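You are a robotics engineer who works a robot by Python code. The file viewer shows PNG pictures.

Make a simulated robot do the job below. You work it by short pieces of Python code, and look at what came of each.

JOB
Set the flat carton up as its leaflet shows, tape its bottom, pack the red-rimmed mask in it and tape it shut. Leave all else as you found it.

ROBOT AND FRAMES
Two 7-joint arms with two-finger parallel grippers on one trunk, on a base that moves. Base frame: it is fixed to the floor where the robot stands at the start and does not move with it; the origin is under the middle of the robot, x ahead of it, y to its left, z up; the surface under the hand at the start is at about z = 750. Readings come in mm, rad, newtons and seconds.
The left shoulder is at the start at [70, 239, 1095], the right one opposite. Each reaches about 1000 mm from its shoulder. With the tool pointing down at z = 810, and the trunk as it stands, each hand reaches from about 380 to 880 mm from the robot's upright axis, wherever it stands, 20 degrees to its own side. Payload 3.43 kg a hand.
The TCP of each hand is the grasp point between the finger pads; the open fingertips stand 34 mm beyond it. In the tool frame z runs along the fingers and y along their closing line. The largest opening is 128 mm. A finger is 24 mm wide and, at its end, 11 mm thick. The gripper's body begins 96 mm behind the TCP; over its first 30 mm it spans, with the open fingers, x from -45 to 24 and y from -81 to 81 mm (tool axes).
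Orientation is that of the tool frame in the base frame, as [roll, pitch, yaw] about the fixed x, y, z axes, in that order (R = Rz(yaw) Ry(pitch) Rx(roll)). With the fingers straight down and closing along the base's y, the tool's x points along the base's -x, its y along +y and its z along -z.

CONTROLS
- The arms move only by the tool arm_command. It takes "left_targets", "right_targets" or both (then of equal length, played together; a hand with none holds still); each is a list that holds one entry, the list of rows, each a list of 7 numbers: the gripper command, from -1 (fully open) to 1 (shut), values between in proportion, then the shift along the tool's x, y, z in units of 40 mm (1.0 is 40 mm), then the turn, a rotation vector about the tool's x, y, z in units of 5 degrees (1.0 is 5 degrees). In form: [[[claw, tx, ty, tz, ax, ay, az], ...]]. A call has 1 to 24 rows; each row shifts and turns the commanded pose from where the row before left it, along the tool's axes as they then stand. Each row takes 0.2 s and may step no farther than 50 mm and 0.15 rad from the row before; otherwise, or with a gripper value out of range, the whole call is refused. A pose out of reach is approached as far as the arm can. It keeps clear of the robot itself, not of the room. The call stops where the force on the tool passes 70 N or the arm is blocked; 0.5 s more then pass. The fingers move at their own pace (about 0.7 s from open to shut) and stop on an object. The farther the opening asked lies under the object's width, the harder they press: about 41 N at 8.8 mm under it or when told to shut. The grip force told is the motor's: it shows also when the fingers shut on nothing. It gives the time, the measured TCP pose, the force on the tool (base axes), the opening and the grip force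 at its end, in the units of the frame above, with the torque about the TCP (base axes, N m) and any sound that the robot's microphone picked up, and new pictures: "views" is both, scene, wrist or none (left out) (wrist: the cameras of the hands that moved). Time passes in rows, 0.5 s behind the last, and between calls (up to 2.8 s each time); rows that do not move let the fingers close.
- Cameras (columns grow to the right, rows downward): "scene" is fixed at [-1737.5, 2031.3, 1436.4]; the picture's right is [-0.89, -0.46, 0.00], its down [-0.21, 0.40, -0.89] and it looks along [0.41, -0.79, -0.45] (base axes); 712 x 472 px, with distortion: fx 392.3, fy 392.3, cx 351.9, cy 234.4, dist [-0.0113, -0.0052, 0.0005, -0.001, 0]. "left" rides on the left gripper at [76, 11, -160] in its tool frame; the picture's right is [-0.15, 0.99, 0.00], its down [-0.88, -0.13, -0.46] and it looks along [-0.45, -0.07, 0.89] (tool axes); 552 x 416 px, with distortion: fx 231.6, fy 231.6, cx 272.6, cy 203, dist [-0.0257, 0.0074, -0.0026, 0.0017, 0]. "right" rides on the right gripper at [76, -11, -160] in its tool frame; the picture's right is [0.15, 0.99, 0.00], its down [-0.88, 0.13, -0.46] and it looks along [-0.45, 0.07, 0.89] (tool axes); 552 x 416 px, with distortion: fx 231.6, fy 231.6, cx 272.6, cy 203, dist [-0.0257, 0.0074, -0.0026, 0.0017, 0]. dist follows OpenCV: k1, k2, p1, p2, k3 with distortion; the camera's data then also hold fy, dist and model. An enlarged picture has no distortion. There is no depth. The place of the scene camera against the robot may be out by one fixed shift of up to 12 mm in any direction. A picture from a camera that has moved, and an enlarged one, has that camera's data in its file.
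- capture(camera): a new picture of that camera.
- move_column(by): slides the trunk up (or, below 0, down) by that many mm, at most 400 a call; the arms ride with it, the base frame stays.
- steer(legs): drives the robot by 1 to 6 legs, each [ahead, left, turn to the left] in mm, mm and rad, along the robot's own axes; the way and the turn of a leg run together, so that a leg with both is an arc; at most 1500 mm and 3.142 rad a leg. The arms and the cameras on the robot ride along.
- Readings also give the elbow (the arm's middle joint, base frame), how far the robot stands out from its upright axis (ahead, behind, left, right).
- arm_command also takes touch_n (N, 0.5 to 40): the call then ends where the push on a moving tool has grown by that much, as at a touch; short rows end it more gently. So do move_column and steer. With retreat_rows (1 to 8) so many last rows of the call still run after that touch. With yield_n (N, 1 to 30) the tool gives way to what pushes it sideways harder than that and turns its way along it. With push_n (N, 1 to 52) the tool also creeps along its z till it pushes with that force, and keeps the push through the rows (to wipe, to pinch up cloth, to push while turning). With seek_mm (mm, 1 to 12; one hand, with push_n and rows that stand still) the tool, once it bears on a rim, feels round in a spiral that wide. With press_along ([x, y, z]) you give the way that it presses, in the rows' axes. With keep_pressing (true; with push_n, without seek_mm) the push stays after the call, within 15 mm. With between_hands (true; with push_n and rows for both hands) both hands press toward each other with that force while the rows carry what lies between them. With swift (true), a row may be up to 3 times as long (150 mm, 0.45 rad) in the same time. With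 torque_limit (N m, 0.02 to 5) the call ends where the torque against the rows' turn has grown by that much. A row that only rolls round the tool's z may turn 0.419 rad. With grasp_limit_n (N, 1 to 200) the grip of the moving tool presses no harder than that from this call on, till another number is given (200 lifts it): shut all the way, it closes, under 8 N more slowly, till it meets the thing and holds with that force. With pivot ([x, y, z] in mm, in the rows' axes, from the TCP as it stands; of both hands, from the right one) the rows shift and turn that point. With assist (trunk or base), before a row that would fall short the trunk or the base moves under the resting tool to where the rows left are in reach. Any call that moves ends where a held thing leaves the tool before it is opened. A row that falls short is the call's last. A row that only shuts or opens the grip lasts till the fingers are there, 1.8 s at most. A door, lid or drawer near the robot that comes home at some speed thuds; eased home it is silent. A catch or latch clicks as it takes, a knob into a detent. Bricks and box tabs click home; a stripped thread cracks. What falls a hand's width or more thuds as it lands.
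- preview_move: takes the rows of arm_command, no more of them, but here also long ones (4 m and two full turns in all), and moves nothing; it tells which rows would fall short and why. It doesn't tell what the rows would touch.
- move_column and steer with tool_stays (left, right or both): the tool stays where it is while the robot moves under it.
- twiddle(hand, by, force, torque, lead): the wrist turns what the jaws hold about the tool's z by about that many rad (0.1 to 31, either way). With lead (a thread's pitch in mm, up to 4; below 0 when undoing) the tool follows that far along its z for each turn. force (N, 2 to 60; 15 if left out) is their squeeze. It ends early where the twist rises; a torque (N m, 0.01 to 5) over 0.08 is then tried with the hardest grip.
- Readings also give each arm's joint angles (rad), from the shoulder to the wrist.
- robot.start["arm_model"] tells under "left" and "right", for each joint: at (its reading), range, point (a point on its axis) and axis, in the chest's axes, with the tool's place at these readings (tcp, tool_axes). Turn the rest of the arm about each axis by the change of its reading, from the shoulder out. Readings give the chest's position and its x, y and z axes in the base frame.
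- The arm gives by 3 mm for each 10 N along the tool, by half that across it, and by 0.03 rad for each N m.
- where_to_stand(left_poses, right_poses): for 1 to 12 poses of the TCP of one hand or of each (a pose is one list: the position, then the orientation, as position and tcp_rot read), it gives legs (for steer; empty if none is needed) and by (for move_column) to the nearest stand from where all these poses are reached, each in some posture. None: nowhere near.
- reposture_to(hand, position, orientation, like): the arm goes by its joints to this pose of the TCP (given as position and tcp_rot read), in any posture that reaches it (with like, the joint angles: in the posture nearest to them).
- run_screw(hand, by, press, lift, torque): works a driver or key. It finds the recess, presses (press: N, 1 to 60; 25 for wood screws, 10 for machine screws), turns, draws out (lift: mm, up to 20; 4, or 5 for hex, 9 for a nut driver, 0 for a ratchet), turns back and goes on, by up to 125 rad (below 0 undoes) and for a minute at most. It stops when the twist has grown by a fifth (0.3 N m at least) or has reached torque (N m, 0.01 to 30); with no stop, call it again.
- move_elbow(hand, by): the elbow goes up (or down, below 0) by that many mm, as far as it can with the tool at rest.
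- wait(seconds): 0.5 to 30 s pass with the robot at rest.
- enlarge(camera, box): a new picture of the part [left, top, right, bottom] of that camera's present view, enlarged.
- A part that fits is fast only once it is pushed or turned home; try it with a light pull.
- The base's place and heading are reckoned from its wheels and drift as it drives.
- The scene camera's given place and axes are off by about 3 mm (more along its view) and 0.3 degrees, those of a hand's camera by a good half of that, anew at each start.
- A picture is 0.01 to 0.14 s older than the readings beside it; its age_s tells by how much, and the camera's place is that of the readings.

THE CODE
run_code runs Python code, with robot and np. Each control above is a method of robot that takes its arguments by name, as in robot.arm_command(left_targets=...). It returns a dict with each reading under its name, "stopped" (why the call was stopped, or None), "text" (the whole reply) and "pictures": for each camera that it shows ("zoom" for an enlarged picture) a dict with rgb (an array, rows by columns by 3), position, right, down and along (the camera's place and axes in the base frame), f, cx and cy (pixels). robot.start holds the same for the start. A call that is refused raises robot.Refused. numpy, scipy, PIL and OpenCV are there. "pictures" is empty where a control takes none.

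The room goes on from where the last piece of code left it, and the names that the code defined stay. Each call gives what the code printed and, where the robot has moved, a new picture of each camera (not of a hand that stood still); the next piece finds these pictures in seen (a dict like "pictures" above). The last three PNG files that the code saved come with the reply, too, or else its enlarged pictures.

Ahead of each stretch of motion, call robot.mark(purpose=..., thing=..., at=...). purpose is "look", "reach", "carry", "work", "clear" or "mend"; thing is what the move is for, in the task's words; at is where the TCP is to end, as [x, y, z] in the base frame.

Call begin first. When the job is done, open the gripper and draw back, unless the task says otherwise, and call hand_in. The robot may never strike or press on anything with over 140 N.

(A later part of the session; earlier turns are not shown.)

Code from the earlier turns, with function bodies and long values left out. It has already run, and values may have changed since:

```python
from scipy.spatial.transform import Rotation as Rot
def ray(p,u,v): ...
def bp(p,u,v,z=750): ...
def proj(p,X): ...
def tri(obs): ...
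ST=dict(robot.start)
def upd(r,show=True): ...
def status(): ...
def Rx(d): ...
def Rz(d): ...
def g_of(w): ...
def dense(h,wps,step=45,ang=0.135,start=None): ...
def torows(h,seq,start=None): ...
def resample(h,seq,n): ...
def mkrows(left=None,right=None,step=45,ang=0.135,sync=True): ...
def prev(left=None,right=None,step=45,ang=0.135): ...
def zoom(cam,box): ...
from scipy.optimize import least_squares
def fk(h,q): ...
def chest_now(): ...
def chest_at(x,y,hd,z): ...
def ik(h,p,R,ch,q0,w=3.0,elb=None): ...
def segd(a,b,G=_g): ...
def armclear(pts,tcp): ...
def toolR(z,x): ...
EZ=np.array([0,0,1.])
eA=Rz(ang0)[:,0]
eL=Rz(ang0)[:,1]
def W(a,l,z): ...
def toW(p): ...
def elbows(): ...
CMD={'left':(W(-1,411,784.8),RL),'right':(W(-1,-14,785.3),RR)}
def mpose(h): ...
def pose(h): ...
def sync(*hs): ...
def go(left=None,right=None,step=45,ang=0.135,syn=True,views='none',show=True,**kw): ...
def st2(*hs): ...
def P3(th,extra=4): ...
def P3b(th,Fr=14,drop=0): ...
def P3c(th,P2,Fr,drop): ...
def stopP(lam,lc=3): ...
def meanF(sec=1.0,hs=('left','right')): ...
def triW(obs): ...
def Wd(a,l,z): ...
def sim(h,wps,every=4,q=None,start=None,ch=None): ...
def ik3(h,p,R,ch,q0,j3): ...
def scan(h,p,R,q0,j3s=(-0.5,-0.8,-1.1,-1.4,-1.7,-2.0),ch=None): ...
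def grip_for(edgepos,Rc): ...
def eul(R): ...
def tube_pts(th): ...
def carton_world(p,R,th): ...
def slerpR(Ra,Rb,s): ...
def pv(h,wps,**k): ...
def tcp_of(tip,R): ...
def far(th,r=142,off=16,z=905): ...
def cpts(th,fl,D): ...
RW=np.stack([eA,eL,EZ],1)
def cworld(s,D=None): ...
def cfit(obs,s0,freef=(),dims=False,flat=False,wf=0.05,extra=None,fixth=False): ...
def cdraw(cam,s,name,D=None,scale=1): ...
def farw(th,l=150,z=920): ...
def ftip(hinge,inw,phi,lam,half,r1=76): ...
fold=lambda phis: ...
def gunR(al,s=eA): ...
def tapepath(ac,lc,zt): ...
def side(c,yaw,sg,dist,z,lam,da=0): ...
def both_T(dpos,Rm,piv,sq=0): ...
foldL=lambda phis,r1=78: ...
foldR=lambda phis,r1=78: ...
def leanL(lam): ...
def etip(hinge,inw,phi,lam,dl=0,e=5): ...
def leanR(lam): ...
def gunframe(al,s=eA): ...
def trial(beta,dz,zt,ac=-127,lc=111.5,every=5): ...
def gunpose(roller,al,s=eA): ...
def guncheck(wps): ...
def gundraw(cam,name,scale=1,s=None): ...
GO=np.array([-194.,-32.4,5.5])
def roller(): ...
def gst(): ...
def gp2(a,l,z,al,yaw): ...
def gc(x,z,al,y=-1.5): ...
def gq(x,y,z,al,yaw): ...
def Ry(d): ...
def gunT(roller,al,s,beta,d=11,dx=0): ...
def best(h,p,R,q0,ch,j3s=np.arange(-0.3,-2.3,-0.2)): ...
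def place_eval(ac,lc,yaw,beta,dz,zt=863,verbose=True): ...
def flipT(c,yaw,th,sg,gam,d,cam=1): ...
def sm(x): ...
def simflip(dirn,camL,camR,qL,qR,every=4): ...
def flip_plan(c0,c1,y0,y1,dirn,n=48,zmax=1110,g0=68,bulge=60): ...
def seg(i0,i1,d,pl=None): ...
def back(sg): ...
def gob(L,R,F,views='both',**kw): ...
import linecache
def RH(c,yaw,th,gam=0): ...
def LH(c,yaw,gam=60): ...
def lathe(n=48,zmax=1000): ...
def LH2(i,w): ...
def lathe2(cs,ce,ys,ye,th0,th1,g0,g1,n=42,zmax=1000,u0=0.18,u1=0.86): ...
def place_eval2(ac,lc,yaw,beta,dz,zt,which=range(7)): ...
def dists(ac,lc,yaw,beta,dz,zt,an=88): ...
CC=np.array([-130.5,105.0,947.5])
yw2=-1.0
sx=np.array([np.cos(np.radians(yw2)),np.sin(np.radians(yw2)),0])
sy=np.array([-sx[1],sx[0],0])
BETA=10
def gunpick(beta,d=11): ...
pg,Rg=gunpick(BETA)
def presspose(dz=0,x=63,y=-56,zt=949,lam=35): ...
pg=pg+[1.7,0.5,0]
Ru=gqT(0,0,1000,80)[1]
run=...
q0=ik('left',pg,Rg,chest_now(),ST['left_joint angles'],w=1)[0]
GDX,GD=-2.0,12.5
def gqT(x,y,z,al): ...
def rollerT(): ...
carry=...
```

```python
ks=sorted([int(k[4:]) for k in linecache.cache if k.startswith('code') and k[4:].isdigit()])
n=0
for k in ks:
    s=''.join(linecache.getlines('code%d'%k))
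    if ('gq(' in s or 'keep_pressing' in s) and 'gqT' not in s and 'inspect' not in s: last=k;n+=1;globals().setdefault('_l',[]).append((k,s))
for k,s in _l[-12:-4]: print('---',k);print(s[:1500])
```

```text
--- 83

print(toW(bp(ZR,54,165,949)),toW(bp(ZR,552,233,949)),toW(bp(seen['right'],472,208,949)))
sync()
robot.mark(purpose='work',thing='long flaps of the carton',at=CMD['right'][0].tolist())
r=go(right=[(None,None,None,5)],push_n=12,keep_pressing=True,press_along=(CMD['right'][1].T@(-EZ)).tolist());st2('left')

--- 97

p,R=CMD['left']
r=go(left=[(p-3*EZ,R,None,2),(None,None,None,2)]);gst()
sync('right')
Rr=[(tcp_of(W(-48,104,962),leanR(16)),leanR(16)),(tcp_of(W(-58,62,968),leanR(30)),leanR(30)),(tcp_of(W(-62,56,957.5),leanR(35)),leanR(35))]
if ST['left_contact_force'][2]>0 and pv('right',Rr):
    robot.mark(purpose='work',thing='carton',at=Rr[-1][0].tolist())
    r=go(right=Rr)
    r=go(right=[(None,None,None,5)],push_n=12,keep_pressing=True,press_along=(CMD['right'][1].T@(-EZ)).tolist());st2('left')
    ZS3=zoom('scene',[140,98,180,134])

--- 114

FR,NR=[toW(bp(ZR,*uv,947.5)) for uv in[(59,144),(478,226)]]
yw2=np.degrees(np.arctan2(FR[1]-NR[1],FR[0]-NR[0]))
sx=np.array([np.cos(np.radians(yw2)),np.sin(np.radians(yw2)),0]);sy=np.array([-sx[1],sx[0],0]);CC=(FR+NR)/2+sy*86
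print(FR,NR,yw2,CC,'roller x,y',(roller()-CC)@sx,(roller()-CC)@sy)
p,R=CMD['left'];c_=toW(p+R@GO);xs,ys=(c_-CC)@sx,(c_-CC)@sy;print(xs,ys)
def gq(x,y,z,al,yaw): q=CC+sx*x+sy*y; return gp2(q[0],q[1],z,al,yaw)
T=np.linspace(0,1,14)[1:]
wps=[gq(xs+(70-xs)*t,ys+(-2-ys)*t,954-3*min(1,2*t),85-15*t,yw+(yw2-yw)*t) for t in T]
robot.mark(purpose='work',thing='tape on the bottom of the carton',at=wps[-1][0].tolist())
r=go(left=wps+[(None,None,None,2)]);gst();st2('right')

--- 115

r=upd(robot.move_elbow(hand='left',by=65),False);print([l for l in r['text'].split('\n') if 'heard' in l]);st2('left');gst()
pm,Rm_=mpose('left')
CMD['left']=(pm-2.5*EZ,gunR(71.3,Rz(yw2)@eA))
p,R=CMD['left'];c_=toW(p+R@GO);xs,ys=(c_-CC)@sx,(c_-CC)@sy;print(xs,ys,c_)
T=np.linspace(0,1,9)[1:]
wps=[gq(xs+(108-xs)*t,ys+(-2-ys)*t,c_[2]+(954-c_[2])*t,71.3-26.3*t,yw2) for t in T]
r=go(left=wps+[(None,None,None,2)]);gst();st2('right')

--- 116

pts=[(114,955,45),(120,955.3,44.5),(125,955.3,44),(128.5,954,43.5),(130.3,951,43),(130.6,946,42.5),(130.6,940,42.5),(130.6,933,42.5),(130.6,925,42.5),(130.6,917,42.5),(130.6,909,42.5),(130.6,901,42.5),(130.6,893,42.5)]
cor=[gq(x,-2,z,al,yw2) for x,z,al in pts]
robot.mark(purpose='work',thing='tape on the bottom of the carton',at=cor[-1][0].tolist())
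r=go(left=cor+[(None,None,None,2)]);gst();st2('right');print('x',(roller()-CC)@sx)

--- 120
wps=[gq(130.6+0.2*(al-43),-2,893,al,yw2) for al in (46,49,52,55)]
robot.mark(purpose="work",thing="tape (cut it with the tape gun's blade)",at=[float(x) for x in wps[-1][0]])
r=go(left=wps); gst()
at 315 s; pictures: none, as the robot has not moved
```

```python
CMD['left']=(mpose('left')[0],CMD['left'][1]); sync('right')
pp,Rp=presspose(0)
robot.mark(purpose="work",thing="carton (steady it)",at=[float(x) for x in pp])
r=go(right=[(pp,Rp,None,2)],show=False)
r=go(right=[(None,None,None,4)],push_n=12,keep_pressing=True,press_along=(CMD['right'][1].T@(-EZ)).tolist())
w=[gqT(-138,-2,891,85)+(None,2),gqT(-127,-2,891,86)+(None,4)]
robot.mark(purpose="work",thing="tape on the bottom of the carton",at=[float(x) for x in gqT(131,-2,858,45)[0]])
r=go(left=w);print(rollerT());st2('right')
```

```text
t 316.9
r W [-68.6  29.2 983.9] err [0. 0. 0.] aerr 0.0 Fw [-3.4 -0.7 13.5] Tw [0.12, 0.08, 0.03] w 0.1 gf 32.1
   q [0.827, 0.557, -0.843, 1.829, 1.36, -1.429, -0.597] elbW [-292.6 -344.9 1069.4] leaf (690, 556, 407)
t 318.8
l W [-276.9  117.2 1086.5] err [-0.8  1.3 -0.5] aerr 1.6 Fw [-2.9 -0.1 -4.1] Tw [0.17, 0.5, -0.06] w 22.0 gf 41.3
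   q [1.103, 0.97, -1.66, 2.395, 2.119, -0.138, 2.138] elbW [-324.6  679.9 1186.4] leaf (171, 130, 133)
(array([-132.8,    1.2,  890. ]), 84.6)
t 318.8
r W [-68.6  28.7 983. ] err [-0.  -0.5 -0.9] aerr 0.1 Fw [-2.9  0.4 13.2] Tw [0.13, 0.07, -0.01] w 0.1 gf 31.6
   q [0.829, 0.555, -0.843, 1.827, 1.36, -1.429, -0.597] elbW [-294.7 -342.3 1071.3] leaf (689, 556, 407)
at 319 s; pictures: scene, right, left
```

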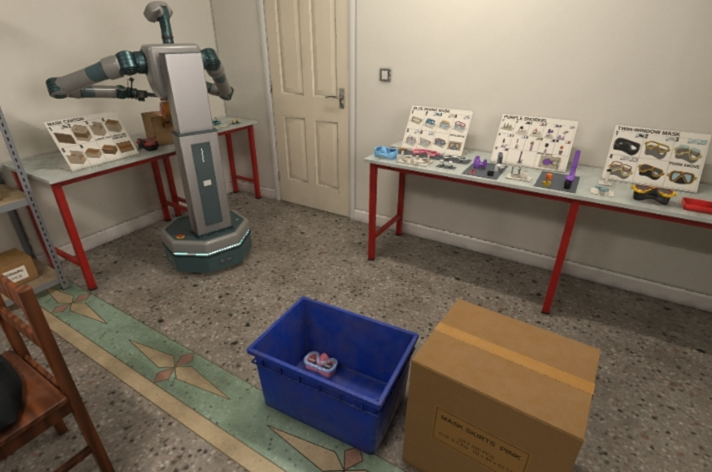

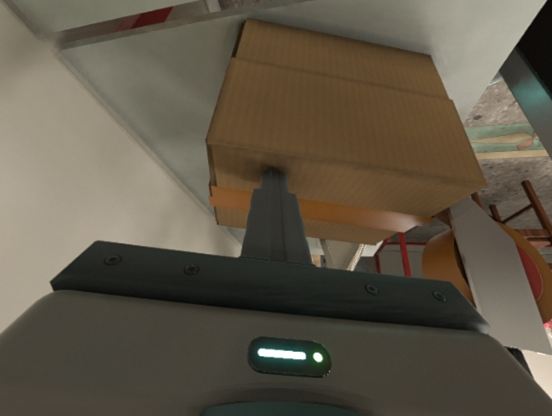

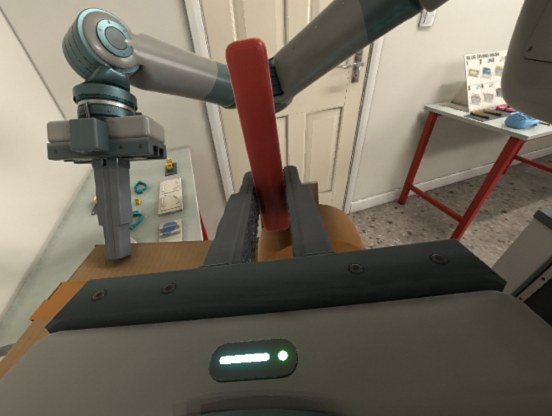

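```python
pts=[(-124.5,891,86),(-124,896,86),(-124,905,86),(-124,914,85.5),(-124,923,85),(-124,931,84.5),(-124.3,939,84)]
r=go(left=[gqT(x,-2.5,z,al) for x,z,al in pts]);print(rollerT())
if 'rip' in r['text'] and 'snap' not in r['text'] and not r['bad']:
    pts=[(-124.8,945,83.5),(-125,950,83),(-124.5,954,83),(-122.5,956.5,83),(-119,957.5,83),(-114,957.3,83),(-108,956,83),(-101,955,83),(-93,954,82.5),(-85,954,82)]
    r=go(left=[gqT(x,-2.5,z,al) for x,z,al in pts]);print(rollerT());st2('right')
```

```text
t 320.7
l W [-266.5  116.6 1133.4] err [ 0.1  1.4 -2.1] aerr 1.6 Fw [-3.8  0.6 -4.8] Tw [0.16, 0.69, -0.08] w 22.0 gf 41.1
   q [1.269, 0.976, -1.693, 2.429, 2.162, -0.131, 2.271] elbW [-307.2  678.5 1225.2] leaf (212, 171, 173)
heard: rip
(array([-129.5,    0.3,  936.6]), 82.5)
t 323.2
l W [-222.7  114.9 1150.7] err [-2.3  0.5 -0.1] aerr 3.5 Fw [-8.5  0.5  1. ] Tw [-0.11, 1.66, -0.15] w 24.7 gf 40.9
   q [1.197, 0.948, -1.503, 2.309, 2.313, -0.293, 2.255] elbW [-305.1  670.9 1210.9] leaf (196, 179, 185)
heard: rip
(array([-99.2,  -2.3, 954. ]), 78.6)
t 323.2
r W [-67.6  29.1 983.6] err [ 1.  -0.2 -0.3] aerr 0.4 Fw [ 2.1  1.  11.1] Tw [0.11, -0.11, -0.05] w 0.1 gf 31.9
   q [0.827, 0.557, -0.843, 1.829, 1.354, -1.426, -0.597] elbW [-295.  -342.4 1071.8] leaf (690, 556, 407)
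at 323 s; pictures: scene, left
```

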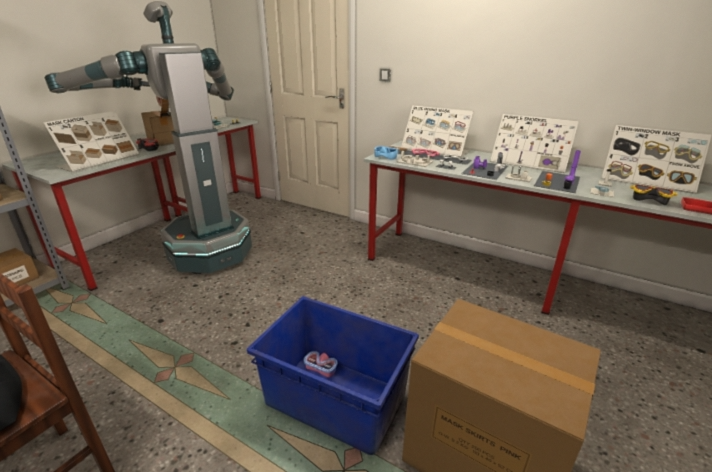

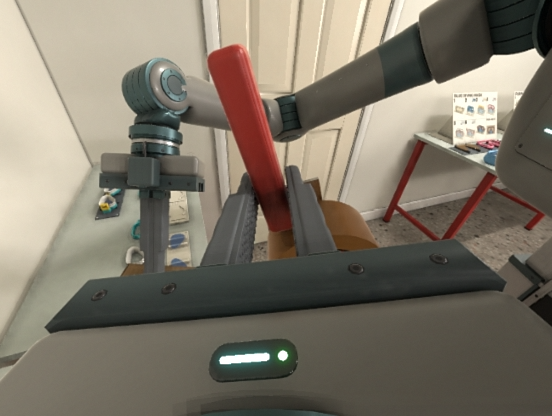

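```python
pts=[(-94,955,82),(-103,957,82),(-109,959.5,82),(-111,961.5,82),(-109,962,82),(-104,962,82),(-99,961,82),(-94,959,82),(-88,957,82),(-82,956,82)]
r=go(left=[gqT(x,-2.5,z,al) for x,z,al in pts]);print(rollerT());st2('right')
zs=zoom('scene',[136,88,184,134])
```

```text
t 325.9
l W [-220.2  114.3 1153.2] err [-2.8  0.   0.4] aerr 3.5 Fw [-8.7 -0.2  0.6] Tw [-0.1, 1.67, -0.15] w 24.9 gf 41.0
   q [1.196, 0.944, -1.491, 2.3, 2.313, -0.302, 2.262] elbW [-305.7  668.7 1213.2] leaf (196, 181, 189)
(array([-96.7,  -3.1, 956.5]), 78.6)
t 325.9
r W [-67.6  29.2 983.5] err [ 1.  -0.1 -0.4] aerr 0.4 Fw [ 4.2 -0.4 12.1] Tw [0.14, -0.11, -0.05] w 0.1 gf 31.7
   q [0.827, 0.555, -0.843, 1.827, 1.353, -1.426, -0.599] elbW [-297.9 -344.1 1070.4] leaf (691, 557, 407)
at 326 s; pictures: scene, left, 377_zoom.png
```

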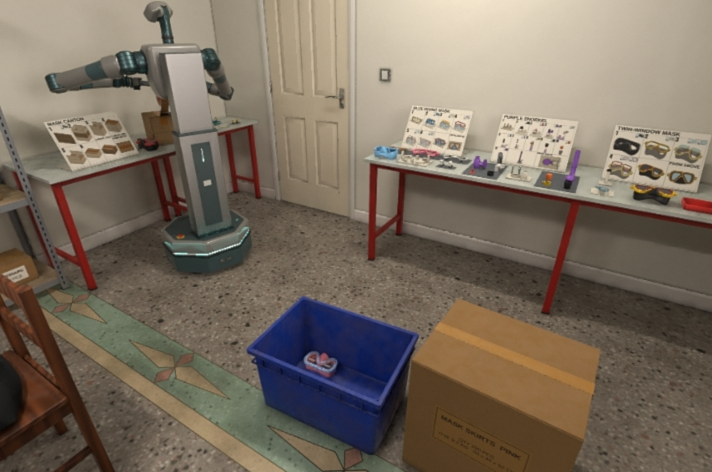

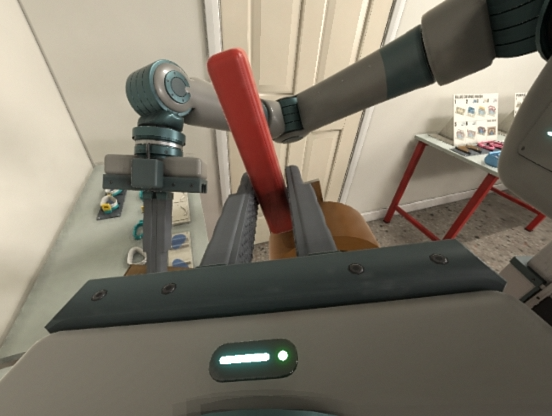

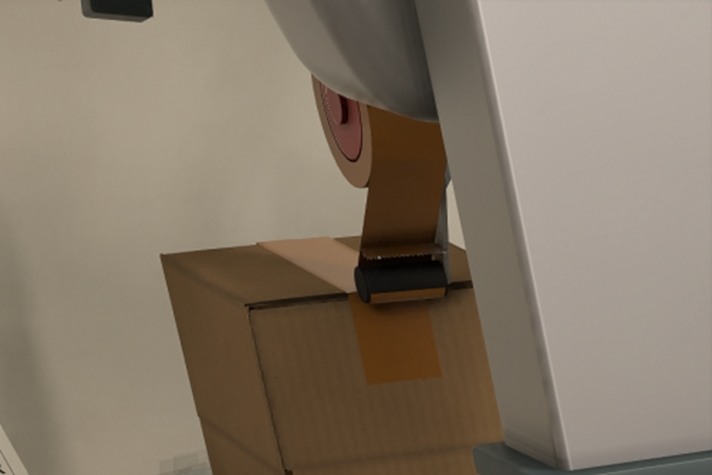

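```python
zr=zoom('right',[400,150,520,260]); zs2=zoom('scene',[156,106,176,124])
def onplane(cam,u,v,y):
    o,d=ray(cam,u,v);o=toW(o);d=np.array([d@eA,d@eL,d[2]]);t=(y-(o-CC)@sy)/(d@sy);X=o+t*d;return np.array([(X-CC)@sx,(X-CC)@sy,X[2]]).round(1)
print('corner',onplane(zs,248,305,86),'roller',onplane(zs,363,284,21))
```

```text
corner [-45.1  86.  932.4] roller [-83.8  21.  943.8]
at 326 s; pictures: 379_zoom.png, 380_zoom.png
```

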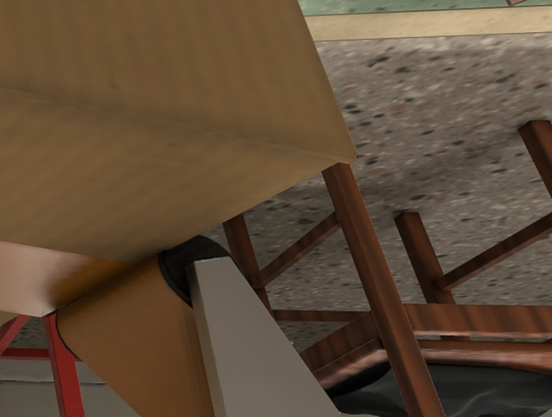

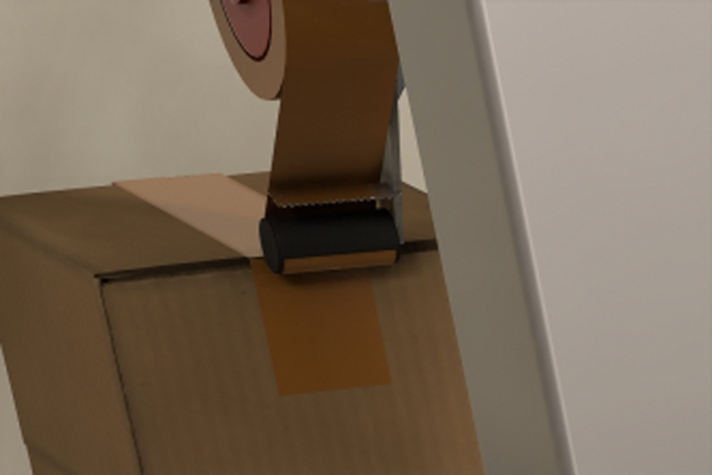

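```python
print('corner',onplane(zr,354,160,-87))
for uv in [(160,255),(163,275),(175,295),(190,306),(175,243),(200,236),(218,241),(230,254),(194,262),(230,257),(160,252)]: print(uv,onplane(zr,*uv,-27))
```

```text
corner [-105.2  -87.   958.9]
(160, 255) [-107.2  -27.   955.1]
(163, 275) [-106.6  -27.   961.3]
(175, 295) [-108.7  -27.   966.9]
(190, 306) [-112.4  -27.   969.6]
(175, 243) [-112.7  -27.   950.6]
(200, 236) [-121.1  -27.   947.2]
(218, 241) [-126.3  -27.   948. ]
(230, 254) [-128.8  -27.   951.7]
(194, 262) [-117.   -27.   955.8]
(230, 257) [-128.6  -27.   952.7]
(160, 252) [-107.4  -27.   954.1]
at 326 s; pictures: none, as the robot has not moved
```

```python
zr2=zoom('right',[180,5,520,260]); zs3=zoom('scene',[128,100,188,160])
```

```text
at 326 s; pictures: 381_zoom.png, 382_zoom.png
```

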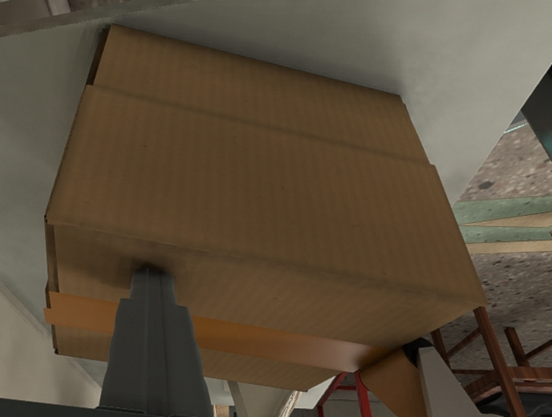

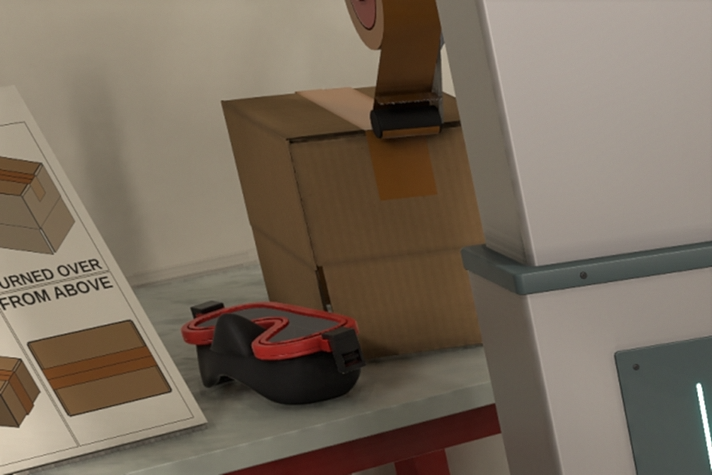

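```python
def boxfit(obs,x0=None,soff=None):
    def pts(x):
        R=RW@Rot.from_euler('xyz',x[3:6],degrees=True).as_matrix();return lambda v:W(*x[:3])+R@np.array(v,float)
    def res(x):
        f=pts(x);e=[]
        for cam,v,(u,w) in obs:
            o,r=ray(cam,u,w);d=f(v)-o
            if np.linalg.norm(d)>2000: d=d+(soff if soff is not None else 0);e+=list(0.5*(d-r*(d@r)))
            else: e+=list(d-r*(d@r))
        return e
    s=least_squares(res,x0 if x0 is not None else [CC[0],CC[1],750,0,0,yw2]);print(s.x.round(1),[round(float(np.linalg.norm(s.fun[3*i:3*i+3])),1) for i in range(len(obs))]);return s.x
obs=[(zr2,(117,-86,0),(112,25)),(zr2,(-117,-86,0),(400,95)),(zr2,(120.5,-87,86),(87,85)),(zr2,(-120.5,-87,86),(435,166)),(zr2,(120.5,-87,197),(46,221)),(zr2,(-120.5,-87,197),(486,305)),(zr2,(117,85,200),(55,353)),(zr2,(-117,85,200),(308,392))]
x=boxfit(obs)
for k,(u,v) in [('uLF',(221,101)),('uLN',(288,139))]: print(k,toW(bp(zs3,u,v,949)))
```

```text
[-126.1  111.3  750.7    0.2    0.4   -4.9] [3.5, 0.3, 1.1, 2.0, 2.2, 1.2, 5.8, 2.4]
uLF [-32.  201.7 949. ]
uLN [-268.2  217.9  949. ]
at 326 s; pictures: none, as the robot has not moved
```

```python
for n,uv in dict(Rfar=(49,293),Lfar=(47,321),Rmid=(210,319),Lmid=(215,349),Rnear=(380,345),Lnear=(352,371),cRF=(52,222),cRN=(484,304),cLF=(55,353),cLN=(308,392)).items(): print(n,toW(bp(zr2,*uv,949)))
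so=W(-123.5,110.2,0)+Rz(-2.9)@Wd(-119,86,949)
print('scene offset at uLN',toW(so)-np.array([-271.8,215.3,949]))
print('roller left end',triW([(zr,68,325),(zs2,271,245)]),'right end',triW([(zr,203,272),(zs2,392,236)]))
print('corner uLN',triW([(zr2,308,392),(zs3,288,139)]),'uLF',triW([(zr2,55,353),(zs3,221,101)]))
p,R=mpose('left');print(toW(p))
```

```text
Rfar [ -5.3  81.3 949. ]
Lfar [  2.3 122.5 949. ]
Rmid [-111.5   88.1  949. ]
Lmid [-126.6  134.6  949. ]
Rnear [-232.8   93.9  949. ]
Lnear [-242.4  143.9  949. ]
cRF [-16.8  13.7 949. ]
cRN [-250.7   32.2  949. ]
cLF [  4.8 185.2 949. ]
cLN [-235.6  206.1  949. ]
scene offset at uLN [ 33.8 -13.2   0. ]
roller left end (array([-251.1,  140.6,  951.5]), [1.8, 1.8]) right end (array([-262.1,   91.9,  950.7]), [1.5, 1.5])
corner uLN (array([-238.9,  210.7,  945.6]), [1.7, 1.7]) uLF (array([  6.1, 192.4, 944.6]), [1.6, 1.6])
[-220.2  114.3 1153.2]
at 326 s; pictures: none, as the robot has not moved
```

```python
def setC(c,y):
    global CC,yw2,sx,sy
    CC=np.array([c[0],c[1],947.5]);yw2=y;sx=np.array([np.cos(np.radians(y)),np.sin(np.radians(y)),0]);sy=np.array([-sx[1],sx[0],0])
def gqT(x,y,z,al,yaw=None): q=CC+sx*x+sy*y; return gunT(W(q[0],q[1],z),al,Rz(yw2 if yaw is None else yaw)@eA,BETA,GD,GDX)
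def cmdT():
    p,R=CMD['left'];R0=R@Ry(BETA);H=p+R[:,2]*GD;X=toW(H-R0@np.array([GDX,0,7.5])+R0@GO);d=X-CC;return np.array([d@sx,d@sy,X[2]]).round(1)
setC((-123.5,110.5),-4.5);print(cmdT(),rollerT())
y_=cmdT()[1]
pts=[(-99,958,82,-1.3),(-108,961,82,-1.6),(-114,964,82,-1.9),(-116,967,82,-2.2),(-113,968,82,-2.5),(-108,968,82,-2.8),(-103,967,82,-3),(-99,965,82,-3)]
r=go(left=[gqT(x,y_,z,al,yw) for x,z,al,yw in pts]);print(rollerT());st2('right')
zs2=zoom('scene',[156,104,176,122])
```

```text
[-88.2 -13.5 956. ] (array([-102.8,  -15.1,  956.5]), 78.6)
t 328.1
l W [-227.8  116.8 1161.8] err [-0.1  1.4  0. ] aerr 0.6 Fw [-0.4  0.9  3.7] Tw [-0.06, 0.02, -0.02] w 21.8 gf 40.7
   q [1.199, 0.955, -1.47, 2.323, 2.295, -0.318, 2.241] elbW [-305.5  674.2 1214.2] leaf (198, 189, 196)
(array([-99.7, -13.6, 965.1]), 81.9)
t 328.1
r W [-67.7  28.9 983.5] err [ 0.9 -0.3 -0.4] aerr 0.5 Fw [ 4.   0.5 11.3] Tw [0.11, -0.13, -0.03] w 0.1 gf 31.4
   q [0.827, 0.559, -0.843, 1.834, 1.353, -1.426, -0.597] elbW [-293.4 -342.3 1067.8] leaf (691, 557, 407)
at 328 s; pictures: scene, left, 384_zoom.png
```

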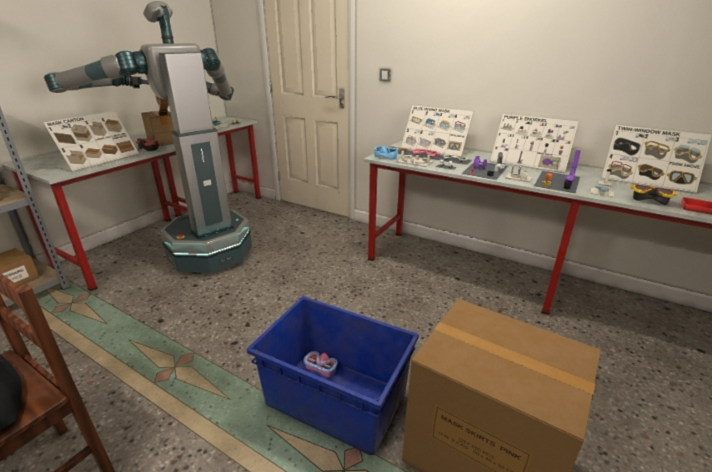

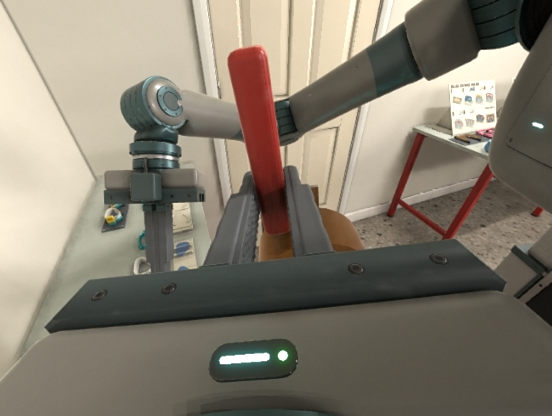

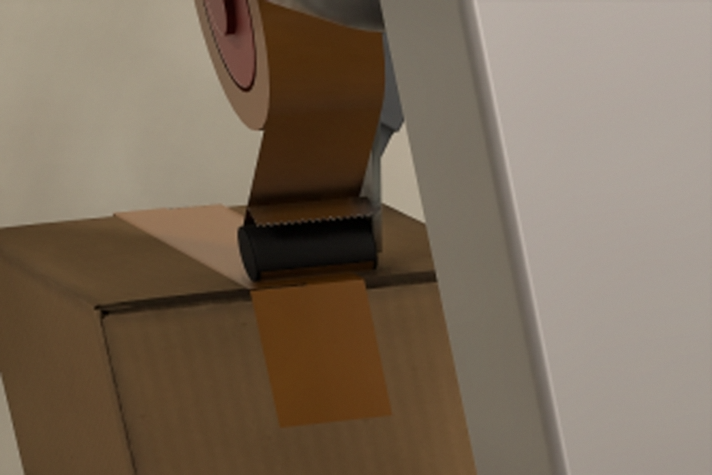

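```python
GDX=3.5;print(cmdT())
xs,ys,zs_=cmdT()
pts=[(xs+12,ys+3.5,958.8,81.5,-3.5),(xs+26,ys+7.5,958.5,81,-4),(xs+42,-3.5,958.2,80,-4.5),(xs+60,-2.5,958,79,-4.5),(xs+80,-2.5,957.7,77.5,-4.5),(xs+100,-2.5,957.5,76,-4.5),(xs+120,-2.5,957.2,74,-4.5)]
r=go(left=[gqT(*p) for p in pts]);print(rollerT());st2('right')
```

```text
[-99.8 -13.5 959.6]
t 330.1
l W [ -77.6  114.9 1161.5] err [1.3 0.1 3.4] aerr 1.2 Fw [-1.   0.7  7.4] Tw [-0.15, 0.43, -0.01] w 21.8 gf 41.2
   q [1.148, 0.757, -1.26, 1.799, 2.522, -0.737, 2.168] elbW [-256.8  610.1 1182.3] leaf (171, 171, 263)
heard: rip, rip
(array([ 17.8,  -4.1, 961.2]), 73.0)
t 330.1
r W [-67.6  28.9 983.5] err [ 1.  -0.4 -0.4] aerr 0.7 Fw [ 4.5 -0.7 10.9] Tw [0.08, -0.13, -0.03] w 0.1 gf 31.7
   q [0.827, 0.557, -0.843, 1.833, 1.353, -1.428, -0.595] elbW [-293.4 -342.3 1067.8] leaf (691, 557, 407)
at 330 s; pictures: scene, left
```

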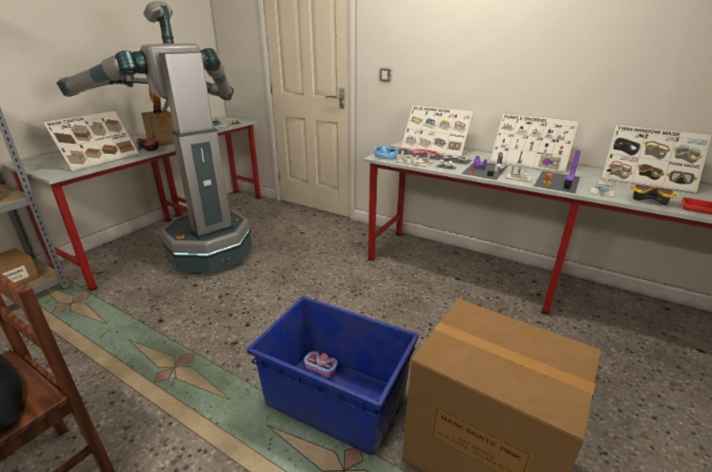

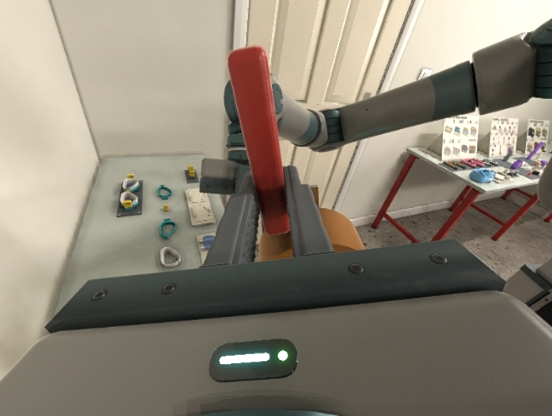

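```python
T=np.linspace(0,1,9)[1:]
r=go(left=[gqT(20+88*t,-2,957.2-2.4*t,74-29*t) for t in T]);print(rollerT());st2('right')
zr=zoom('right',[170,100,400,270])
```

```text
t 332.4
l W [ 102.3   99.4 1120. ] err [-0.5 -1.6  1.1] aerr 2.0 Fw [-0.5 -0.2  4.8] Tw [-0.03, 0.92, -0.04] w 21.8 gf 41.4
   q [1.196, 0.291, -1.08, 0.754, 2.513, -1.377, 2.396] elbW [-175.6  435.9 1176.5] leaf (168, 168, 406)
heard: rip, rip
(array([101.9,  -4.2, 960.2]), 43.0)
t 332.4
r W [-69.1  28.8 983.5] err [-0.5 -0.4 -0.4] aerr 0.5 Fw [ 2.5 -0.  11.5] Tw [0.1, -0.1, -0.01] w 0.1 gf 32.0
   q [0.826, 0.557, -0.845, 1.834, 1.351, -1.424, -0.597] elbW [-292.5 -343.3 1074.3] leaf (691, 557, 407)
at 332 s; pictures: scene, left, 389_zoom.png
```

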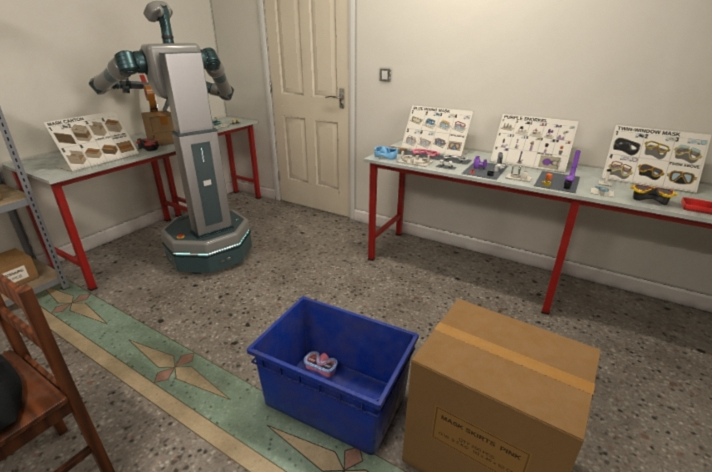

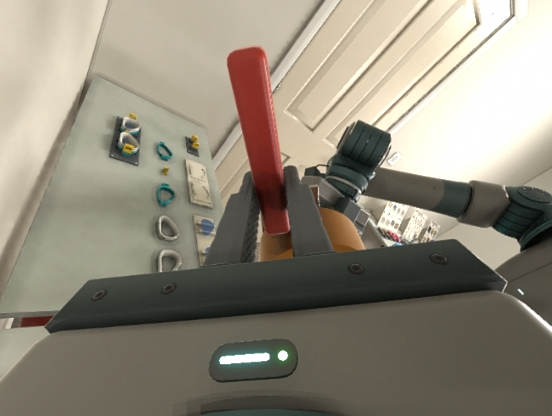

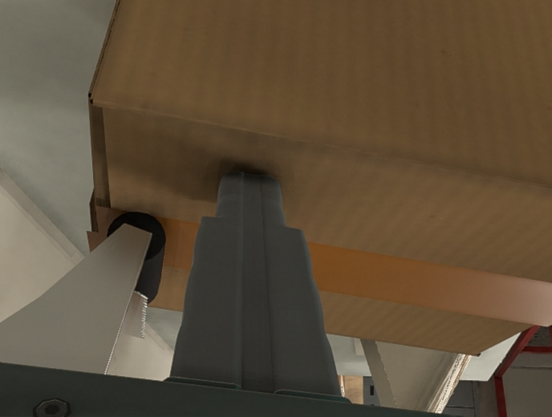

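```python
def cxy(X): d=toW(X)-CC;return np.array([d@sx,d@sy,X[2]]).round(1)
print('roller',cxy(bp(zr,136,240,961.5)),cxy(bp(zr,136,240,960)),onplane(zr,136,240,-29))
for n,uv,z in [('corner',(89,96),947),('wall top at tape',(87,232),942),('tape corner',(96,207),949),('flap end',(108,205),949),('wall top',(92,190),944)]: print(n,cxy(bp(zr,*uv,z)))
```

```text
roller [103.1 -21.5 961.5] [103.4 -18.6 960. ] [102.3 -29.  965.3]
corner [120.5 -88.6 947. ]
wall top at tape [131.   16.4 942. ]
tape corner [122.5 -21.7 949. ]
flap end [117.2 -25.1 949. ]
wall top [124.9 -26.7 944. ]
at 332 s; pictures: none, as the robot has not moved
```

```python
robot.mark(purpose="work",thing="tape on the bottom of the carton (reach for the far wall)",at=[float(x) for x in mpose('left')[0]])
r=upd(robot.move_column(by=-85,tool_stays='both'),False);print([l for l in r['text'].split('\n') if not l.startswith(('left','right','clock','chest axes'))]);st2();print(rollerT())
```

```text
['trunk travel left (down, up): [-706.0, 234.0]', 'robot x, y, heading: [307.8, 285.9, -0.38]', 'stands out: [849.0, 299.0, 438.0, 529.0]', 'chest position: [318.2, 288.0, 1225.5]']
t 334.3
l W [ 102.5   99.3 1120.5] err [-0.2 -1.7  1.6] aerr 1.7 Fw [-0.4  0.4  4.7] Tw [0.01, 0.74, -0.05] w 21.8 gf 40.9
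   q [1.279, 0.332, -1.045, 0.871, 2.501, -1.342, 2.552] elbW [-166.6  451.8 1121.4] leaf (121, 130, 408)
r W [-69.2  28.4 983.5] err [-0.6 -0.9 -0.4] aerr 0.5 Fw [ 2.3  0.3 11.2] Tw [0.12, -0.08, -0.03] w 0.1 gf 31.7
   q [0.949, 0.553, -0.798, 1.89, 1.445, -1.532, -0.48] elbW [-264.5 -346.8 1025.9] leaf (663, 557, 407)
(array([103.2,  -4.3, 960. ]), 43.3)
at 334 s; pictures: scene
```

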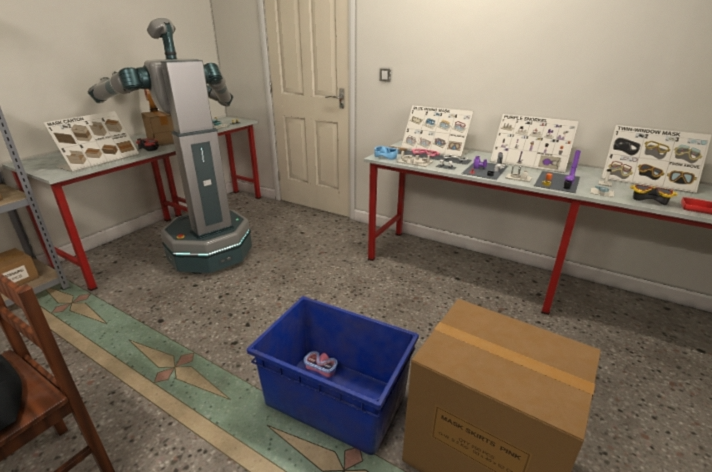

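```python
pts=[(112,955,45),(118,955.3,44.5),(123,955.3,44),(126.3,954,43.5),(127.8,951,43),(127.8,946,42.5)]+[(127.6,z,42.5) for z in(940,933,925,917,909,901,894,887,881)]
cor=[gqT(x,-1,z,al) for x,z,al in pts]
pull=[gqT(135,-1,880,43.5),gqT(142,-1,876,46),gqT(150,-1,871,49),gqT(158,-1,866,52),gqT(166,-1,861,55),gqT(172,-1,857,57)]
q=sim('left',cor+pull,every=3); pv('left',cor[::4]+[cor[-1]]+pull[1::2])
```

```text
0 [ 106.8  101.7 1119.1] [1.28, 0.32, -1.04, 0.83, 2.5, -1.37, 2.51] 0.0 0.0 elbW [-164.2  443.8 1124.5] wr [ 153.8  331.2 1148. ] (122, 131, 411)
3 [ 125.3  100.3 1114.9] [1.32, 0.25, -1.05, 0.64, 2.5, -1.45, 2.47] 0.0 0.0 elbW [-154.8  412.5 1137.7] wr [ 173.1  329.6 1143.1] (134, 142, 427)
6 [ 129.4   99.9 1098.8] [1.32, 0.21, -1.05, 0.55, 2.5, -1.49, 2.44] 0.0 0.0 elbW [-153.2  398.9 1135.8] wr [ 177.6  329.3 1126.4] (133, 141, 427)
9 [ 129.4   99.9 1075.8] [1.3, 0.19, -1.05, 0.5, 2.5, -1.51, 2.39] 0.0 0.0 elbW [-154.1  390.7 1127.6] wr [ 177.6  329.3 1103.4] (126, 134, 422)
12 [ 129.4   99.9 1052.8] [1.28, 0.17, -1.06, 0.43, 2.49, -1.54, 2.34] 0.0 0.0 elbW [-154.4  378.7 1121.5] wr [ 177.6  329.3 1080.4] (123, 131, 418)
15 [ 134.    99.6 1040.9] [1.32, 0.08, -1.06, 0.2, 2.49, -1.64, 2.23] 0.0 0.0 elbW [-149.7  340.9 1135.7] wr [ 181.7  329.  1069.1] (146, 155, 420)
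18 [ 131.8   99.7 1043.3] [1.27, 0.18, -1.05, 0.46, 2.47, -1.5, 2.18] 0.0 0.0 elbW [-156.3  383.5 1115.9] wr [ 175.1  329.5 1075.5] (117, 124, 415)
20 [ 130.    99.9 1042.1] [1.25, 0.21, -1.04, 0.54, 2.45, -1.46, 2.12] 0.0 0.0 elbW [-159.6  396.3 1109.1] wr [ 170.4  329.8 1076.4] (108, 116, 411)
every row is in reach
at 334 s; pictures: scene
```

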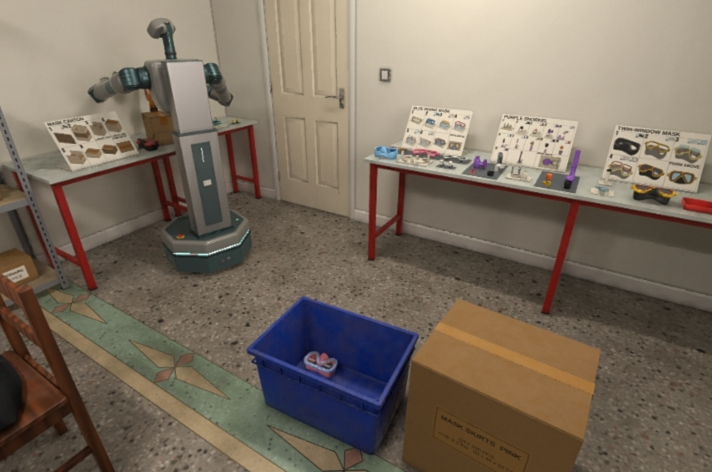

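```python
robot.mark(purpose="work",thing="tape on the bottom of the carton",at=[float(x) for x in cor[-1][0]])
r=go(left=cor[:8]);print(rollerT());st2('right')
```

```text
t 337.1
l W [ 120.1   96.6 1112.1] err [0. 0. 0.] aerr 0.0 Fw [ 1.3 -0.5 -0.2] Tw [0.02, 0.14, -0.02] w 21.8 gf 40.8
   q [1.309, 0.192, -0.967, 0.539, 2.433, -1.517, 2.506] elbW [-154.7  395.2 1137.4] leaf (138, 143, 423)
the left wrist leant on something, up to 79 N
heard: rip
hardest press of base, trunk or arm so far: 79 N
stops so far: 1
stopped in row 8 (left hand): the arm was blocked; the commanded pose is now the measured one
(array([111.6,  -5.9, 959.2]), 39.9)
t 337.1
r W [-75.7  28.9 984.3] err [-7.1 -0.3  0.4] aerr 0.6 Fw [-2.8 -0.1  4.5] Tw [0.07, 0.08, 0.03] w 0.1 gf 31.9
   q [0.944, 0.548, -0.805, 1.871, 1.44, -1.529, -0.497] elbW [-268.8 -342.7 1025.9] leaf (668, 554, 404)
at 337 s; hardest press of base, trunk or arm so far: 79 N; pictures: scene, right, left
```

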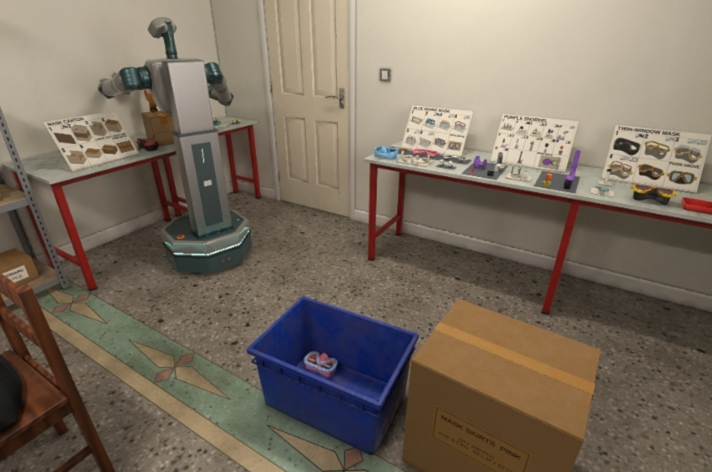

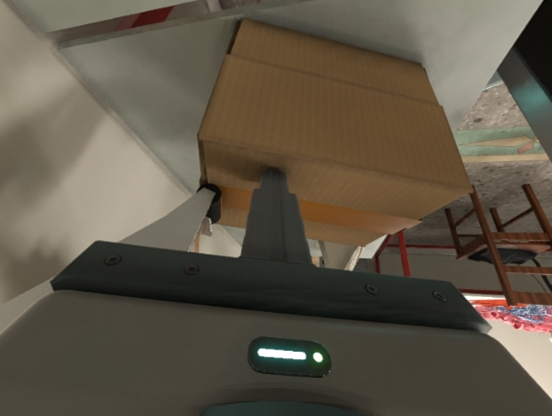

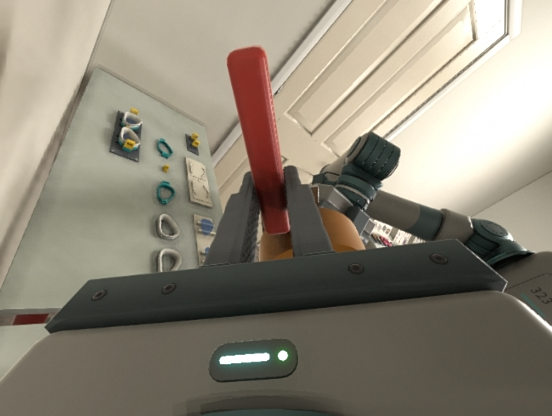

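```python
cp,cR=chest_now();a_,b_,pts=fk('left',ST['left_joint angles']);pts=pts@cR.T+cp
print('wrist pts',pts[4:].round(),'tcp',mpose('left')[0]);print(r['text'][-700:])
zr=zoom('right',[150,100,330,250]); zr2=zoom('right',[170,5,510,260]); zs=zoom('scene',[84,66,184,150])
```

```text
wrist pts [[ 966.  344. 1131.]
 [1151.  209. 1143.]
 [1121.  163. 1137.]] tcp [1026.    10.2 1112.1]
03]
right_gripper_width: 0.1
right_finger_force: 31.9
right_joint angles: [0.944, 0.548, -0.805, 1.871, 1.44, -1.529, -0.497]
right_elbow: [507.9, -265.1, 1025.9]
left joints allow a turn about the tool's z of: [5.585, -0.524]
the left wrist leant on something, up to 79 N
trunk travel left (down, up): [-709.0, 231.0]
robot x, y, heading: [307.8, 286.0, -0.38]
stands out: [872.0, 299.0, 376.0, 527.0]
chest position: [306.4, 293.0, 1229.7]
chest axes: [[0.9289, -0.3703, 0.0066], [0.3703, 0.9289, 0.0005], [-0.0063, 0.002, 1.0]]
heard: rip
hardest press of base, trunk or arm so far: 79 N
stops so far: 1
stopped in row 8 (left hand): the arm was blocked; the commanded pose is now the measured one
at 338 s; hardest press of base, trunk or arm so far: 79 N; pictures: 397_zoom.png, 398_zoom.png, 399_zoom.png
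```

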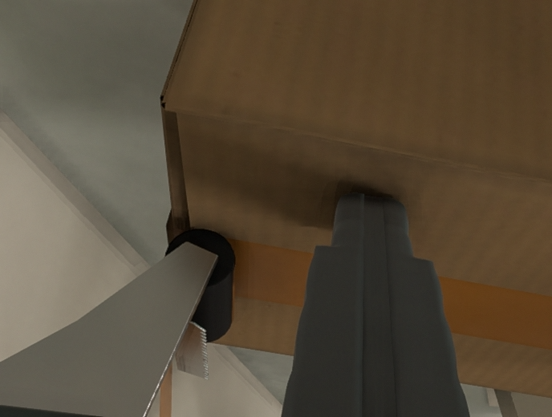

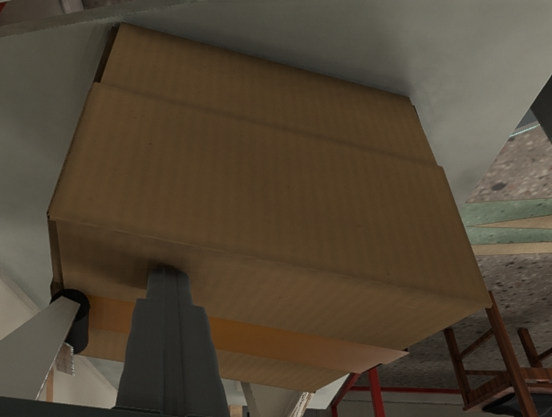

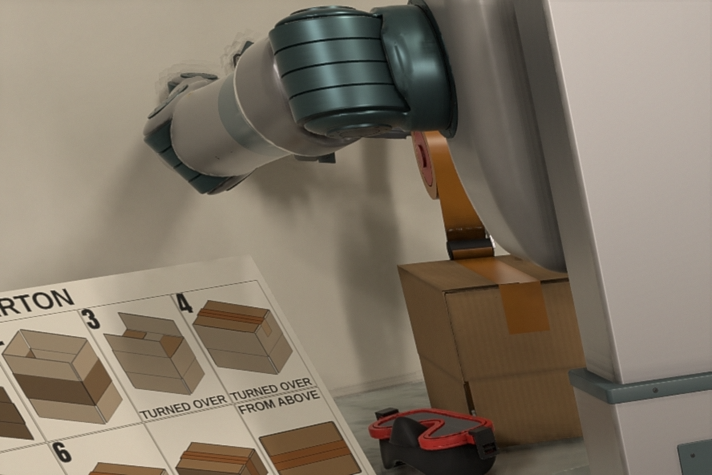

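```python
obs=[(zr2,(117,-86,0),(120,23)),(zr2,(-117,-86,0),(409,97)),(zr2,(120.5,-87,86),(94,82)),(zr2,(-120.5,-87,86),(442,167)),(zr2,(120.5,-87,197),(48,216)),(zr2,(-120.5,-87,197),(493,307)),(zr2,(-117,85,200),(317,393))]
x=boxfit(obs)
print('roller',cxy(bp(zr,200,260,961)),'corner',cxy(bp(zr,161,100,947)),'flapend',cxy(bp(zr,188,226,949)))
for k,(u,v) in [('uLF',(398,264)),('uLN',(444,291))]: print(k,toW(bp(zs,u,v,949)))
print(np.array(zr['position']),mpose('right')[0])
```

```text
[-126.6  111.4  752.6    0.3    0.3   -4.7] [2.2, 0.9, 1.2, 1.1, 0.5, 1.7, 2.0]
roller [109.2 -23.  961. ] corner [119.5 -87.5 947. ] flapend [116.  -24.9 949. ]
uLF [-24.1 197.8 949. ]
uLN [-259.8  215.7  949. ]
[ 771.9 -132.5 1070.5] [818.9  15.4 984.3]
at 338 s; hardest press of base, trunk or arm so far: 79 N; pictures: none, as the robot has not moved
```

```python
def wallx(wps):
    out=[]
    for w in wps:
        p,R=w[0],w[1];out.append((round((p-236*R[:,2])[0]),round((p+R@np.array([76,11,-160]))[0])))
    return out
sync('left','right');print(cmdT())
xs,ys,zs_=cmdT()
pts=[(xs-1,ys,958.5,44),(xs-1,ys+1,957.7,49),(xs,ys+2,957.3,54),(xs+4,-3,957.3,57),(121,-2.5,957,58),(125.5,-2,955,57.5),(127.7,-2,951.5,56.5),(128.3,-2,947,55.5),(128.3,-2,942,54.5)]
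w=[gqT(*p) for p in pts];print(wallx(w))
robot.mark(purpose="mend",thing="tape gun (wrist off the wall, roller over the far edge)",at=[float(x) for x in w[-1][0]])
r=go(left=w);print(rollerT());st2('right');print(ST['chest position'])
```

```text
[111.6  -5.9 959.2]
[(1140, 1136), (1124, 1116), (1109, 1097), (1103, 1088), (1105, 1089), (1111, 1095), (1116, 1101), (1120, 1106), (1123, 1111)]
t 339.9
l W [ 101.   103.2 1130.3] err [6.7 1.5 6.9] aerr 2.9 Fw [ 3.6  0.8 17.5] Tw [0.06, 1.44, -0.03] w 23.0 gf 41.1
   q [1.237, 0.326, -0.915, 0.911, 2.374, -1.353, 2.478] elbW [-172.2  450.4 1112.5] leaf (112, 118, 404)
the left wrist leant on something, up to 61 N
hardest press of base, trunk or arm so far: 79 N
stops so far: 1
(array([126. ,  -1.9, 953.7]), 51.7)
t 339.9
r W [-69.8  29.2 983.6] err [ 6.   0.3 -0.7] aerr 0.5 Fw [-5.4 -0.3 10.6] Tw [0.12, 0.22, 0.05] w 0.1 gf 31.8
   q [0.944, 0.553, -0.799, 1.887, 1.449, -1.531, -0.489] elbW [-267.3 -341.2 1027. ] leaf (665, 556, 406)
[315.1, 289.3, 1228.3]
at 340 s; hardest press of base, trunk or arm so far: 79 N; pictures: scene, right, left
```

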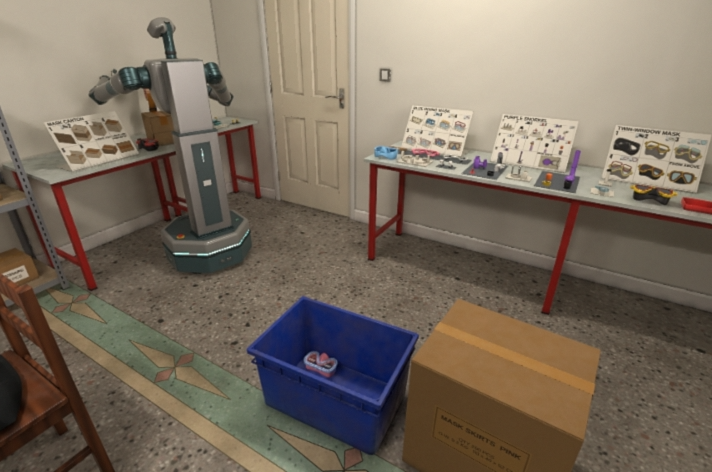

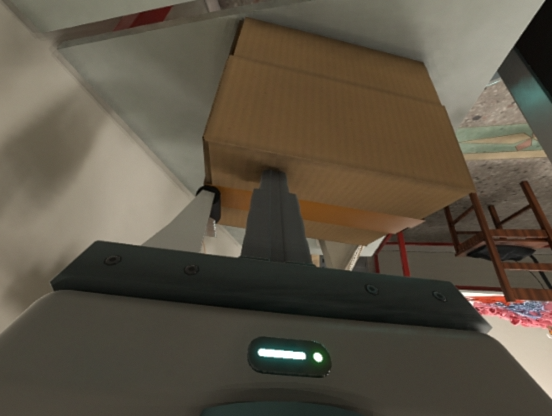

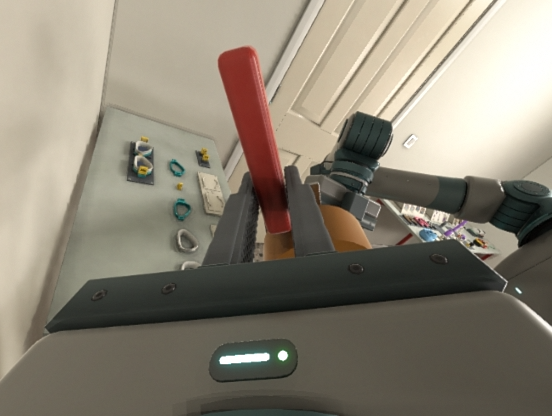

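```python
CMD['left']=(CMD['left'][0]+6.5*eA,CMD['left'][1]);sync('right');print(cmdT())
pts=[(135,947,54.5),(135,952,54.5),(135,954.5,54.5),(134.5,953,54.5),(133,950,54.5),(131,946,54),(129,943,53.5),(128.5,941,53)]
w=[gqT(x,-2,z,al) for x,z,al in pts];print(wallx(w))
r=go(left=w);print(rollerT());st2('right');print(ST['chest position'])
zr=zoom('right',[150,100,330,250])
```

```text
[134.8  -1.5 942. ]
[(1130, 1117), (1130, 1117), (1130, 1117), (1129, 1116), (1128, 1115), (1128, 1115), (1127, 1116), (1129, 1117)]
t 341.9
l W [  99.6  102.2 1126.1] err [0.4 0.9 6.1] aerr 3.2 Fw [ 2.3  0.9 15.9] Tw [-0.02, 1.52, -0.05] w 23.2 gf 40.8
   q [1.236, 0.332, -0.941, 0.915, 2.402, -1.342, 2.489] elbW [-170.7  453.2 1110.9] leaf (111, 118, 401)
hardest press of base, trunk or arm so far: 79 N
stops so far: 1
(array([119.3,  -3.9, 952.7]), 49.9)
t 341.9
r W [-69.3  29.2 983.6] err [ 0.4 -0.   0. ] aerr 0.1 Fw [-5.5  0.4 10.5] Tw [0.12, 0.17, 0.02] w 0.1 gf 32.0
   q [0.944, 0.553, -0.799, 1.887, 1.447, -1.531, -0.489] elbW [-267.3 -341.2 1027. ] leaf (665, 557, 406)
[315.3, 289.3, 1228.8]
at 342 s; hardest press of base, trunk or arm so far: 79 N; pictures: scene, left, 403_zoom.png
```

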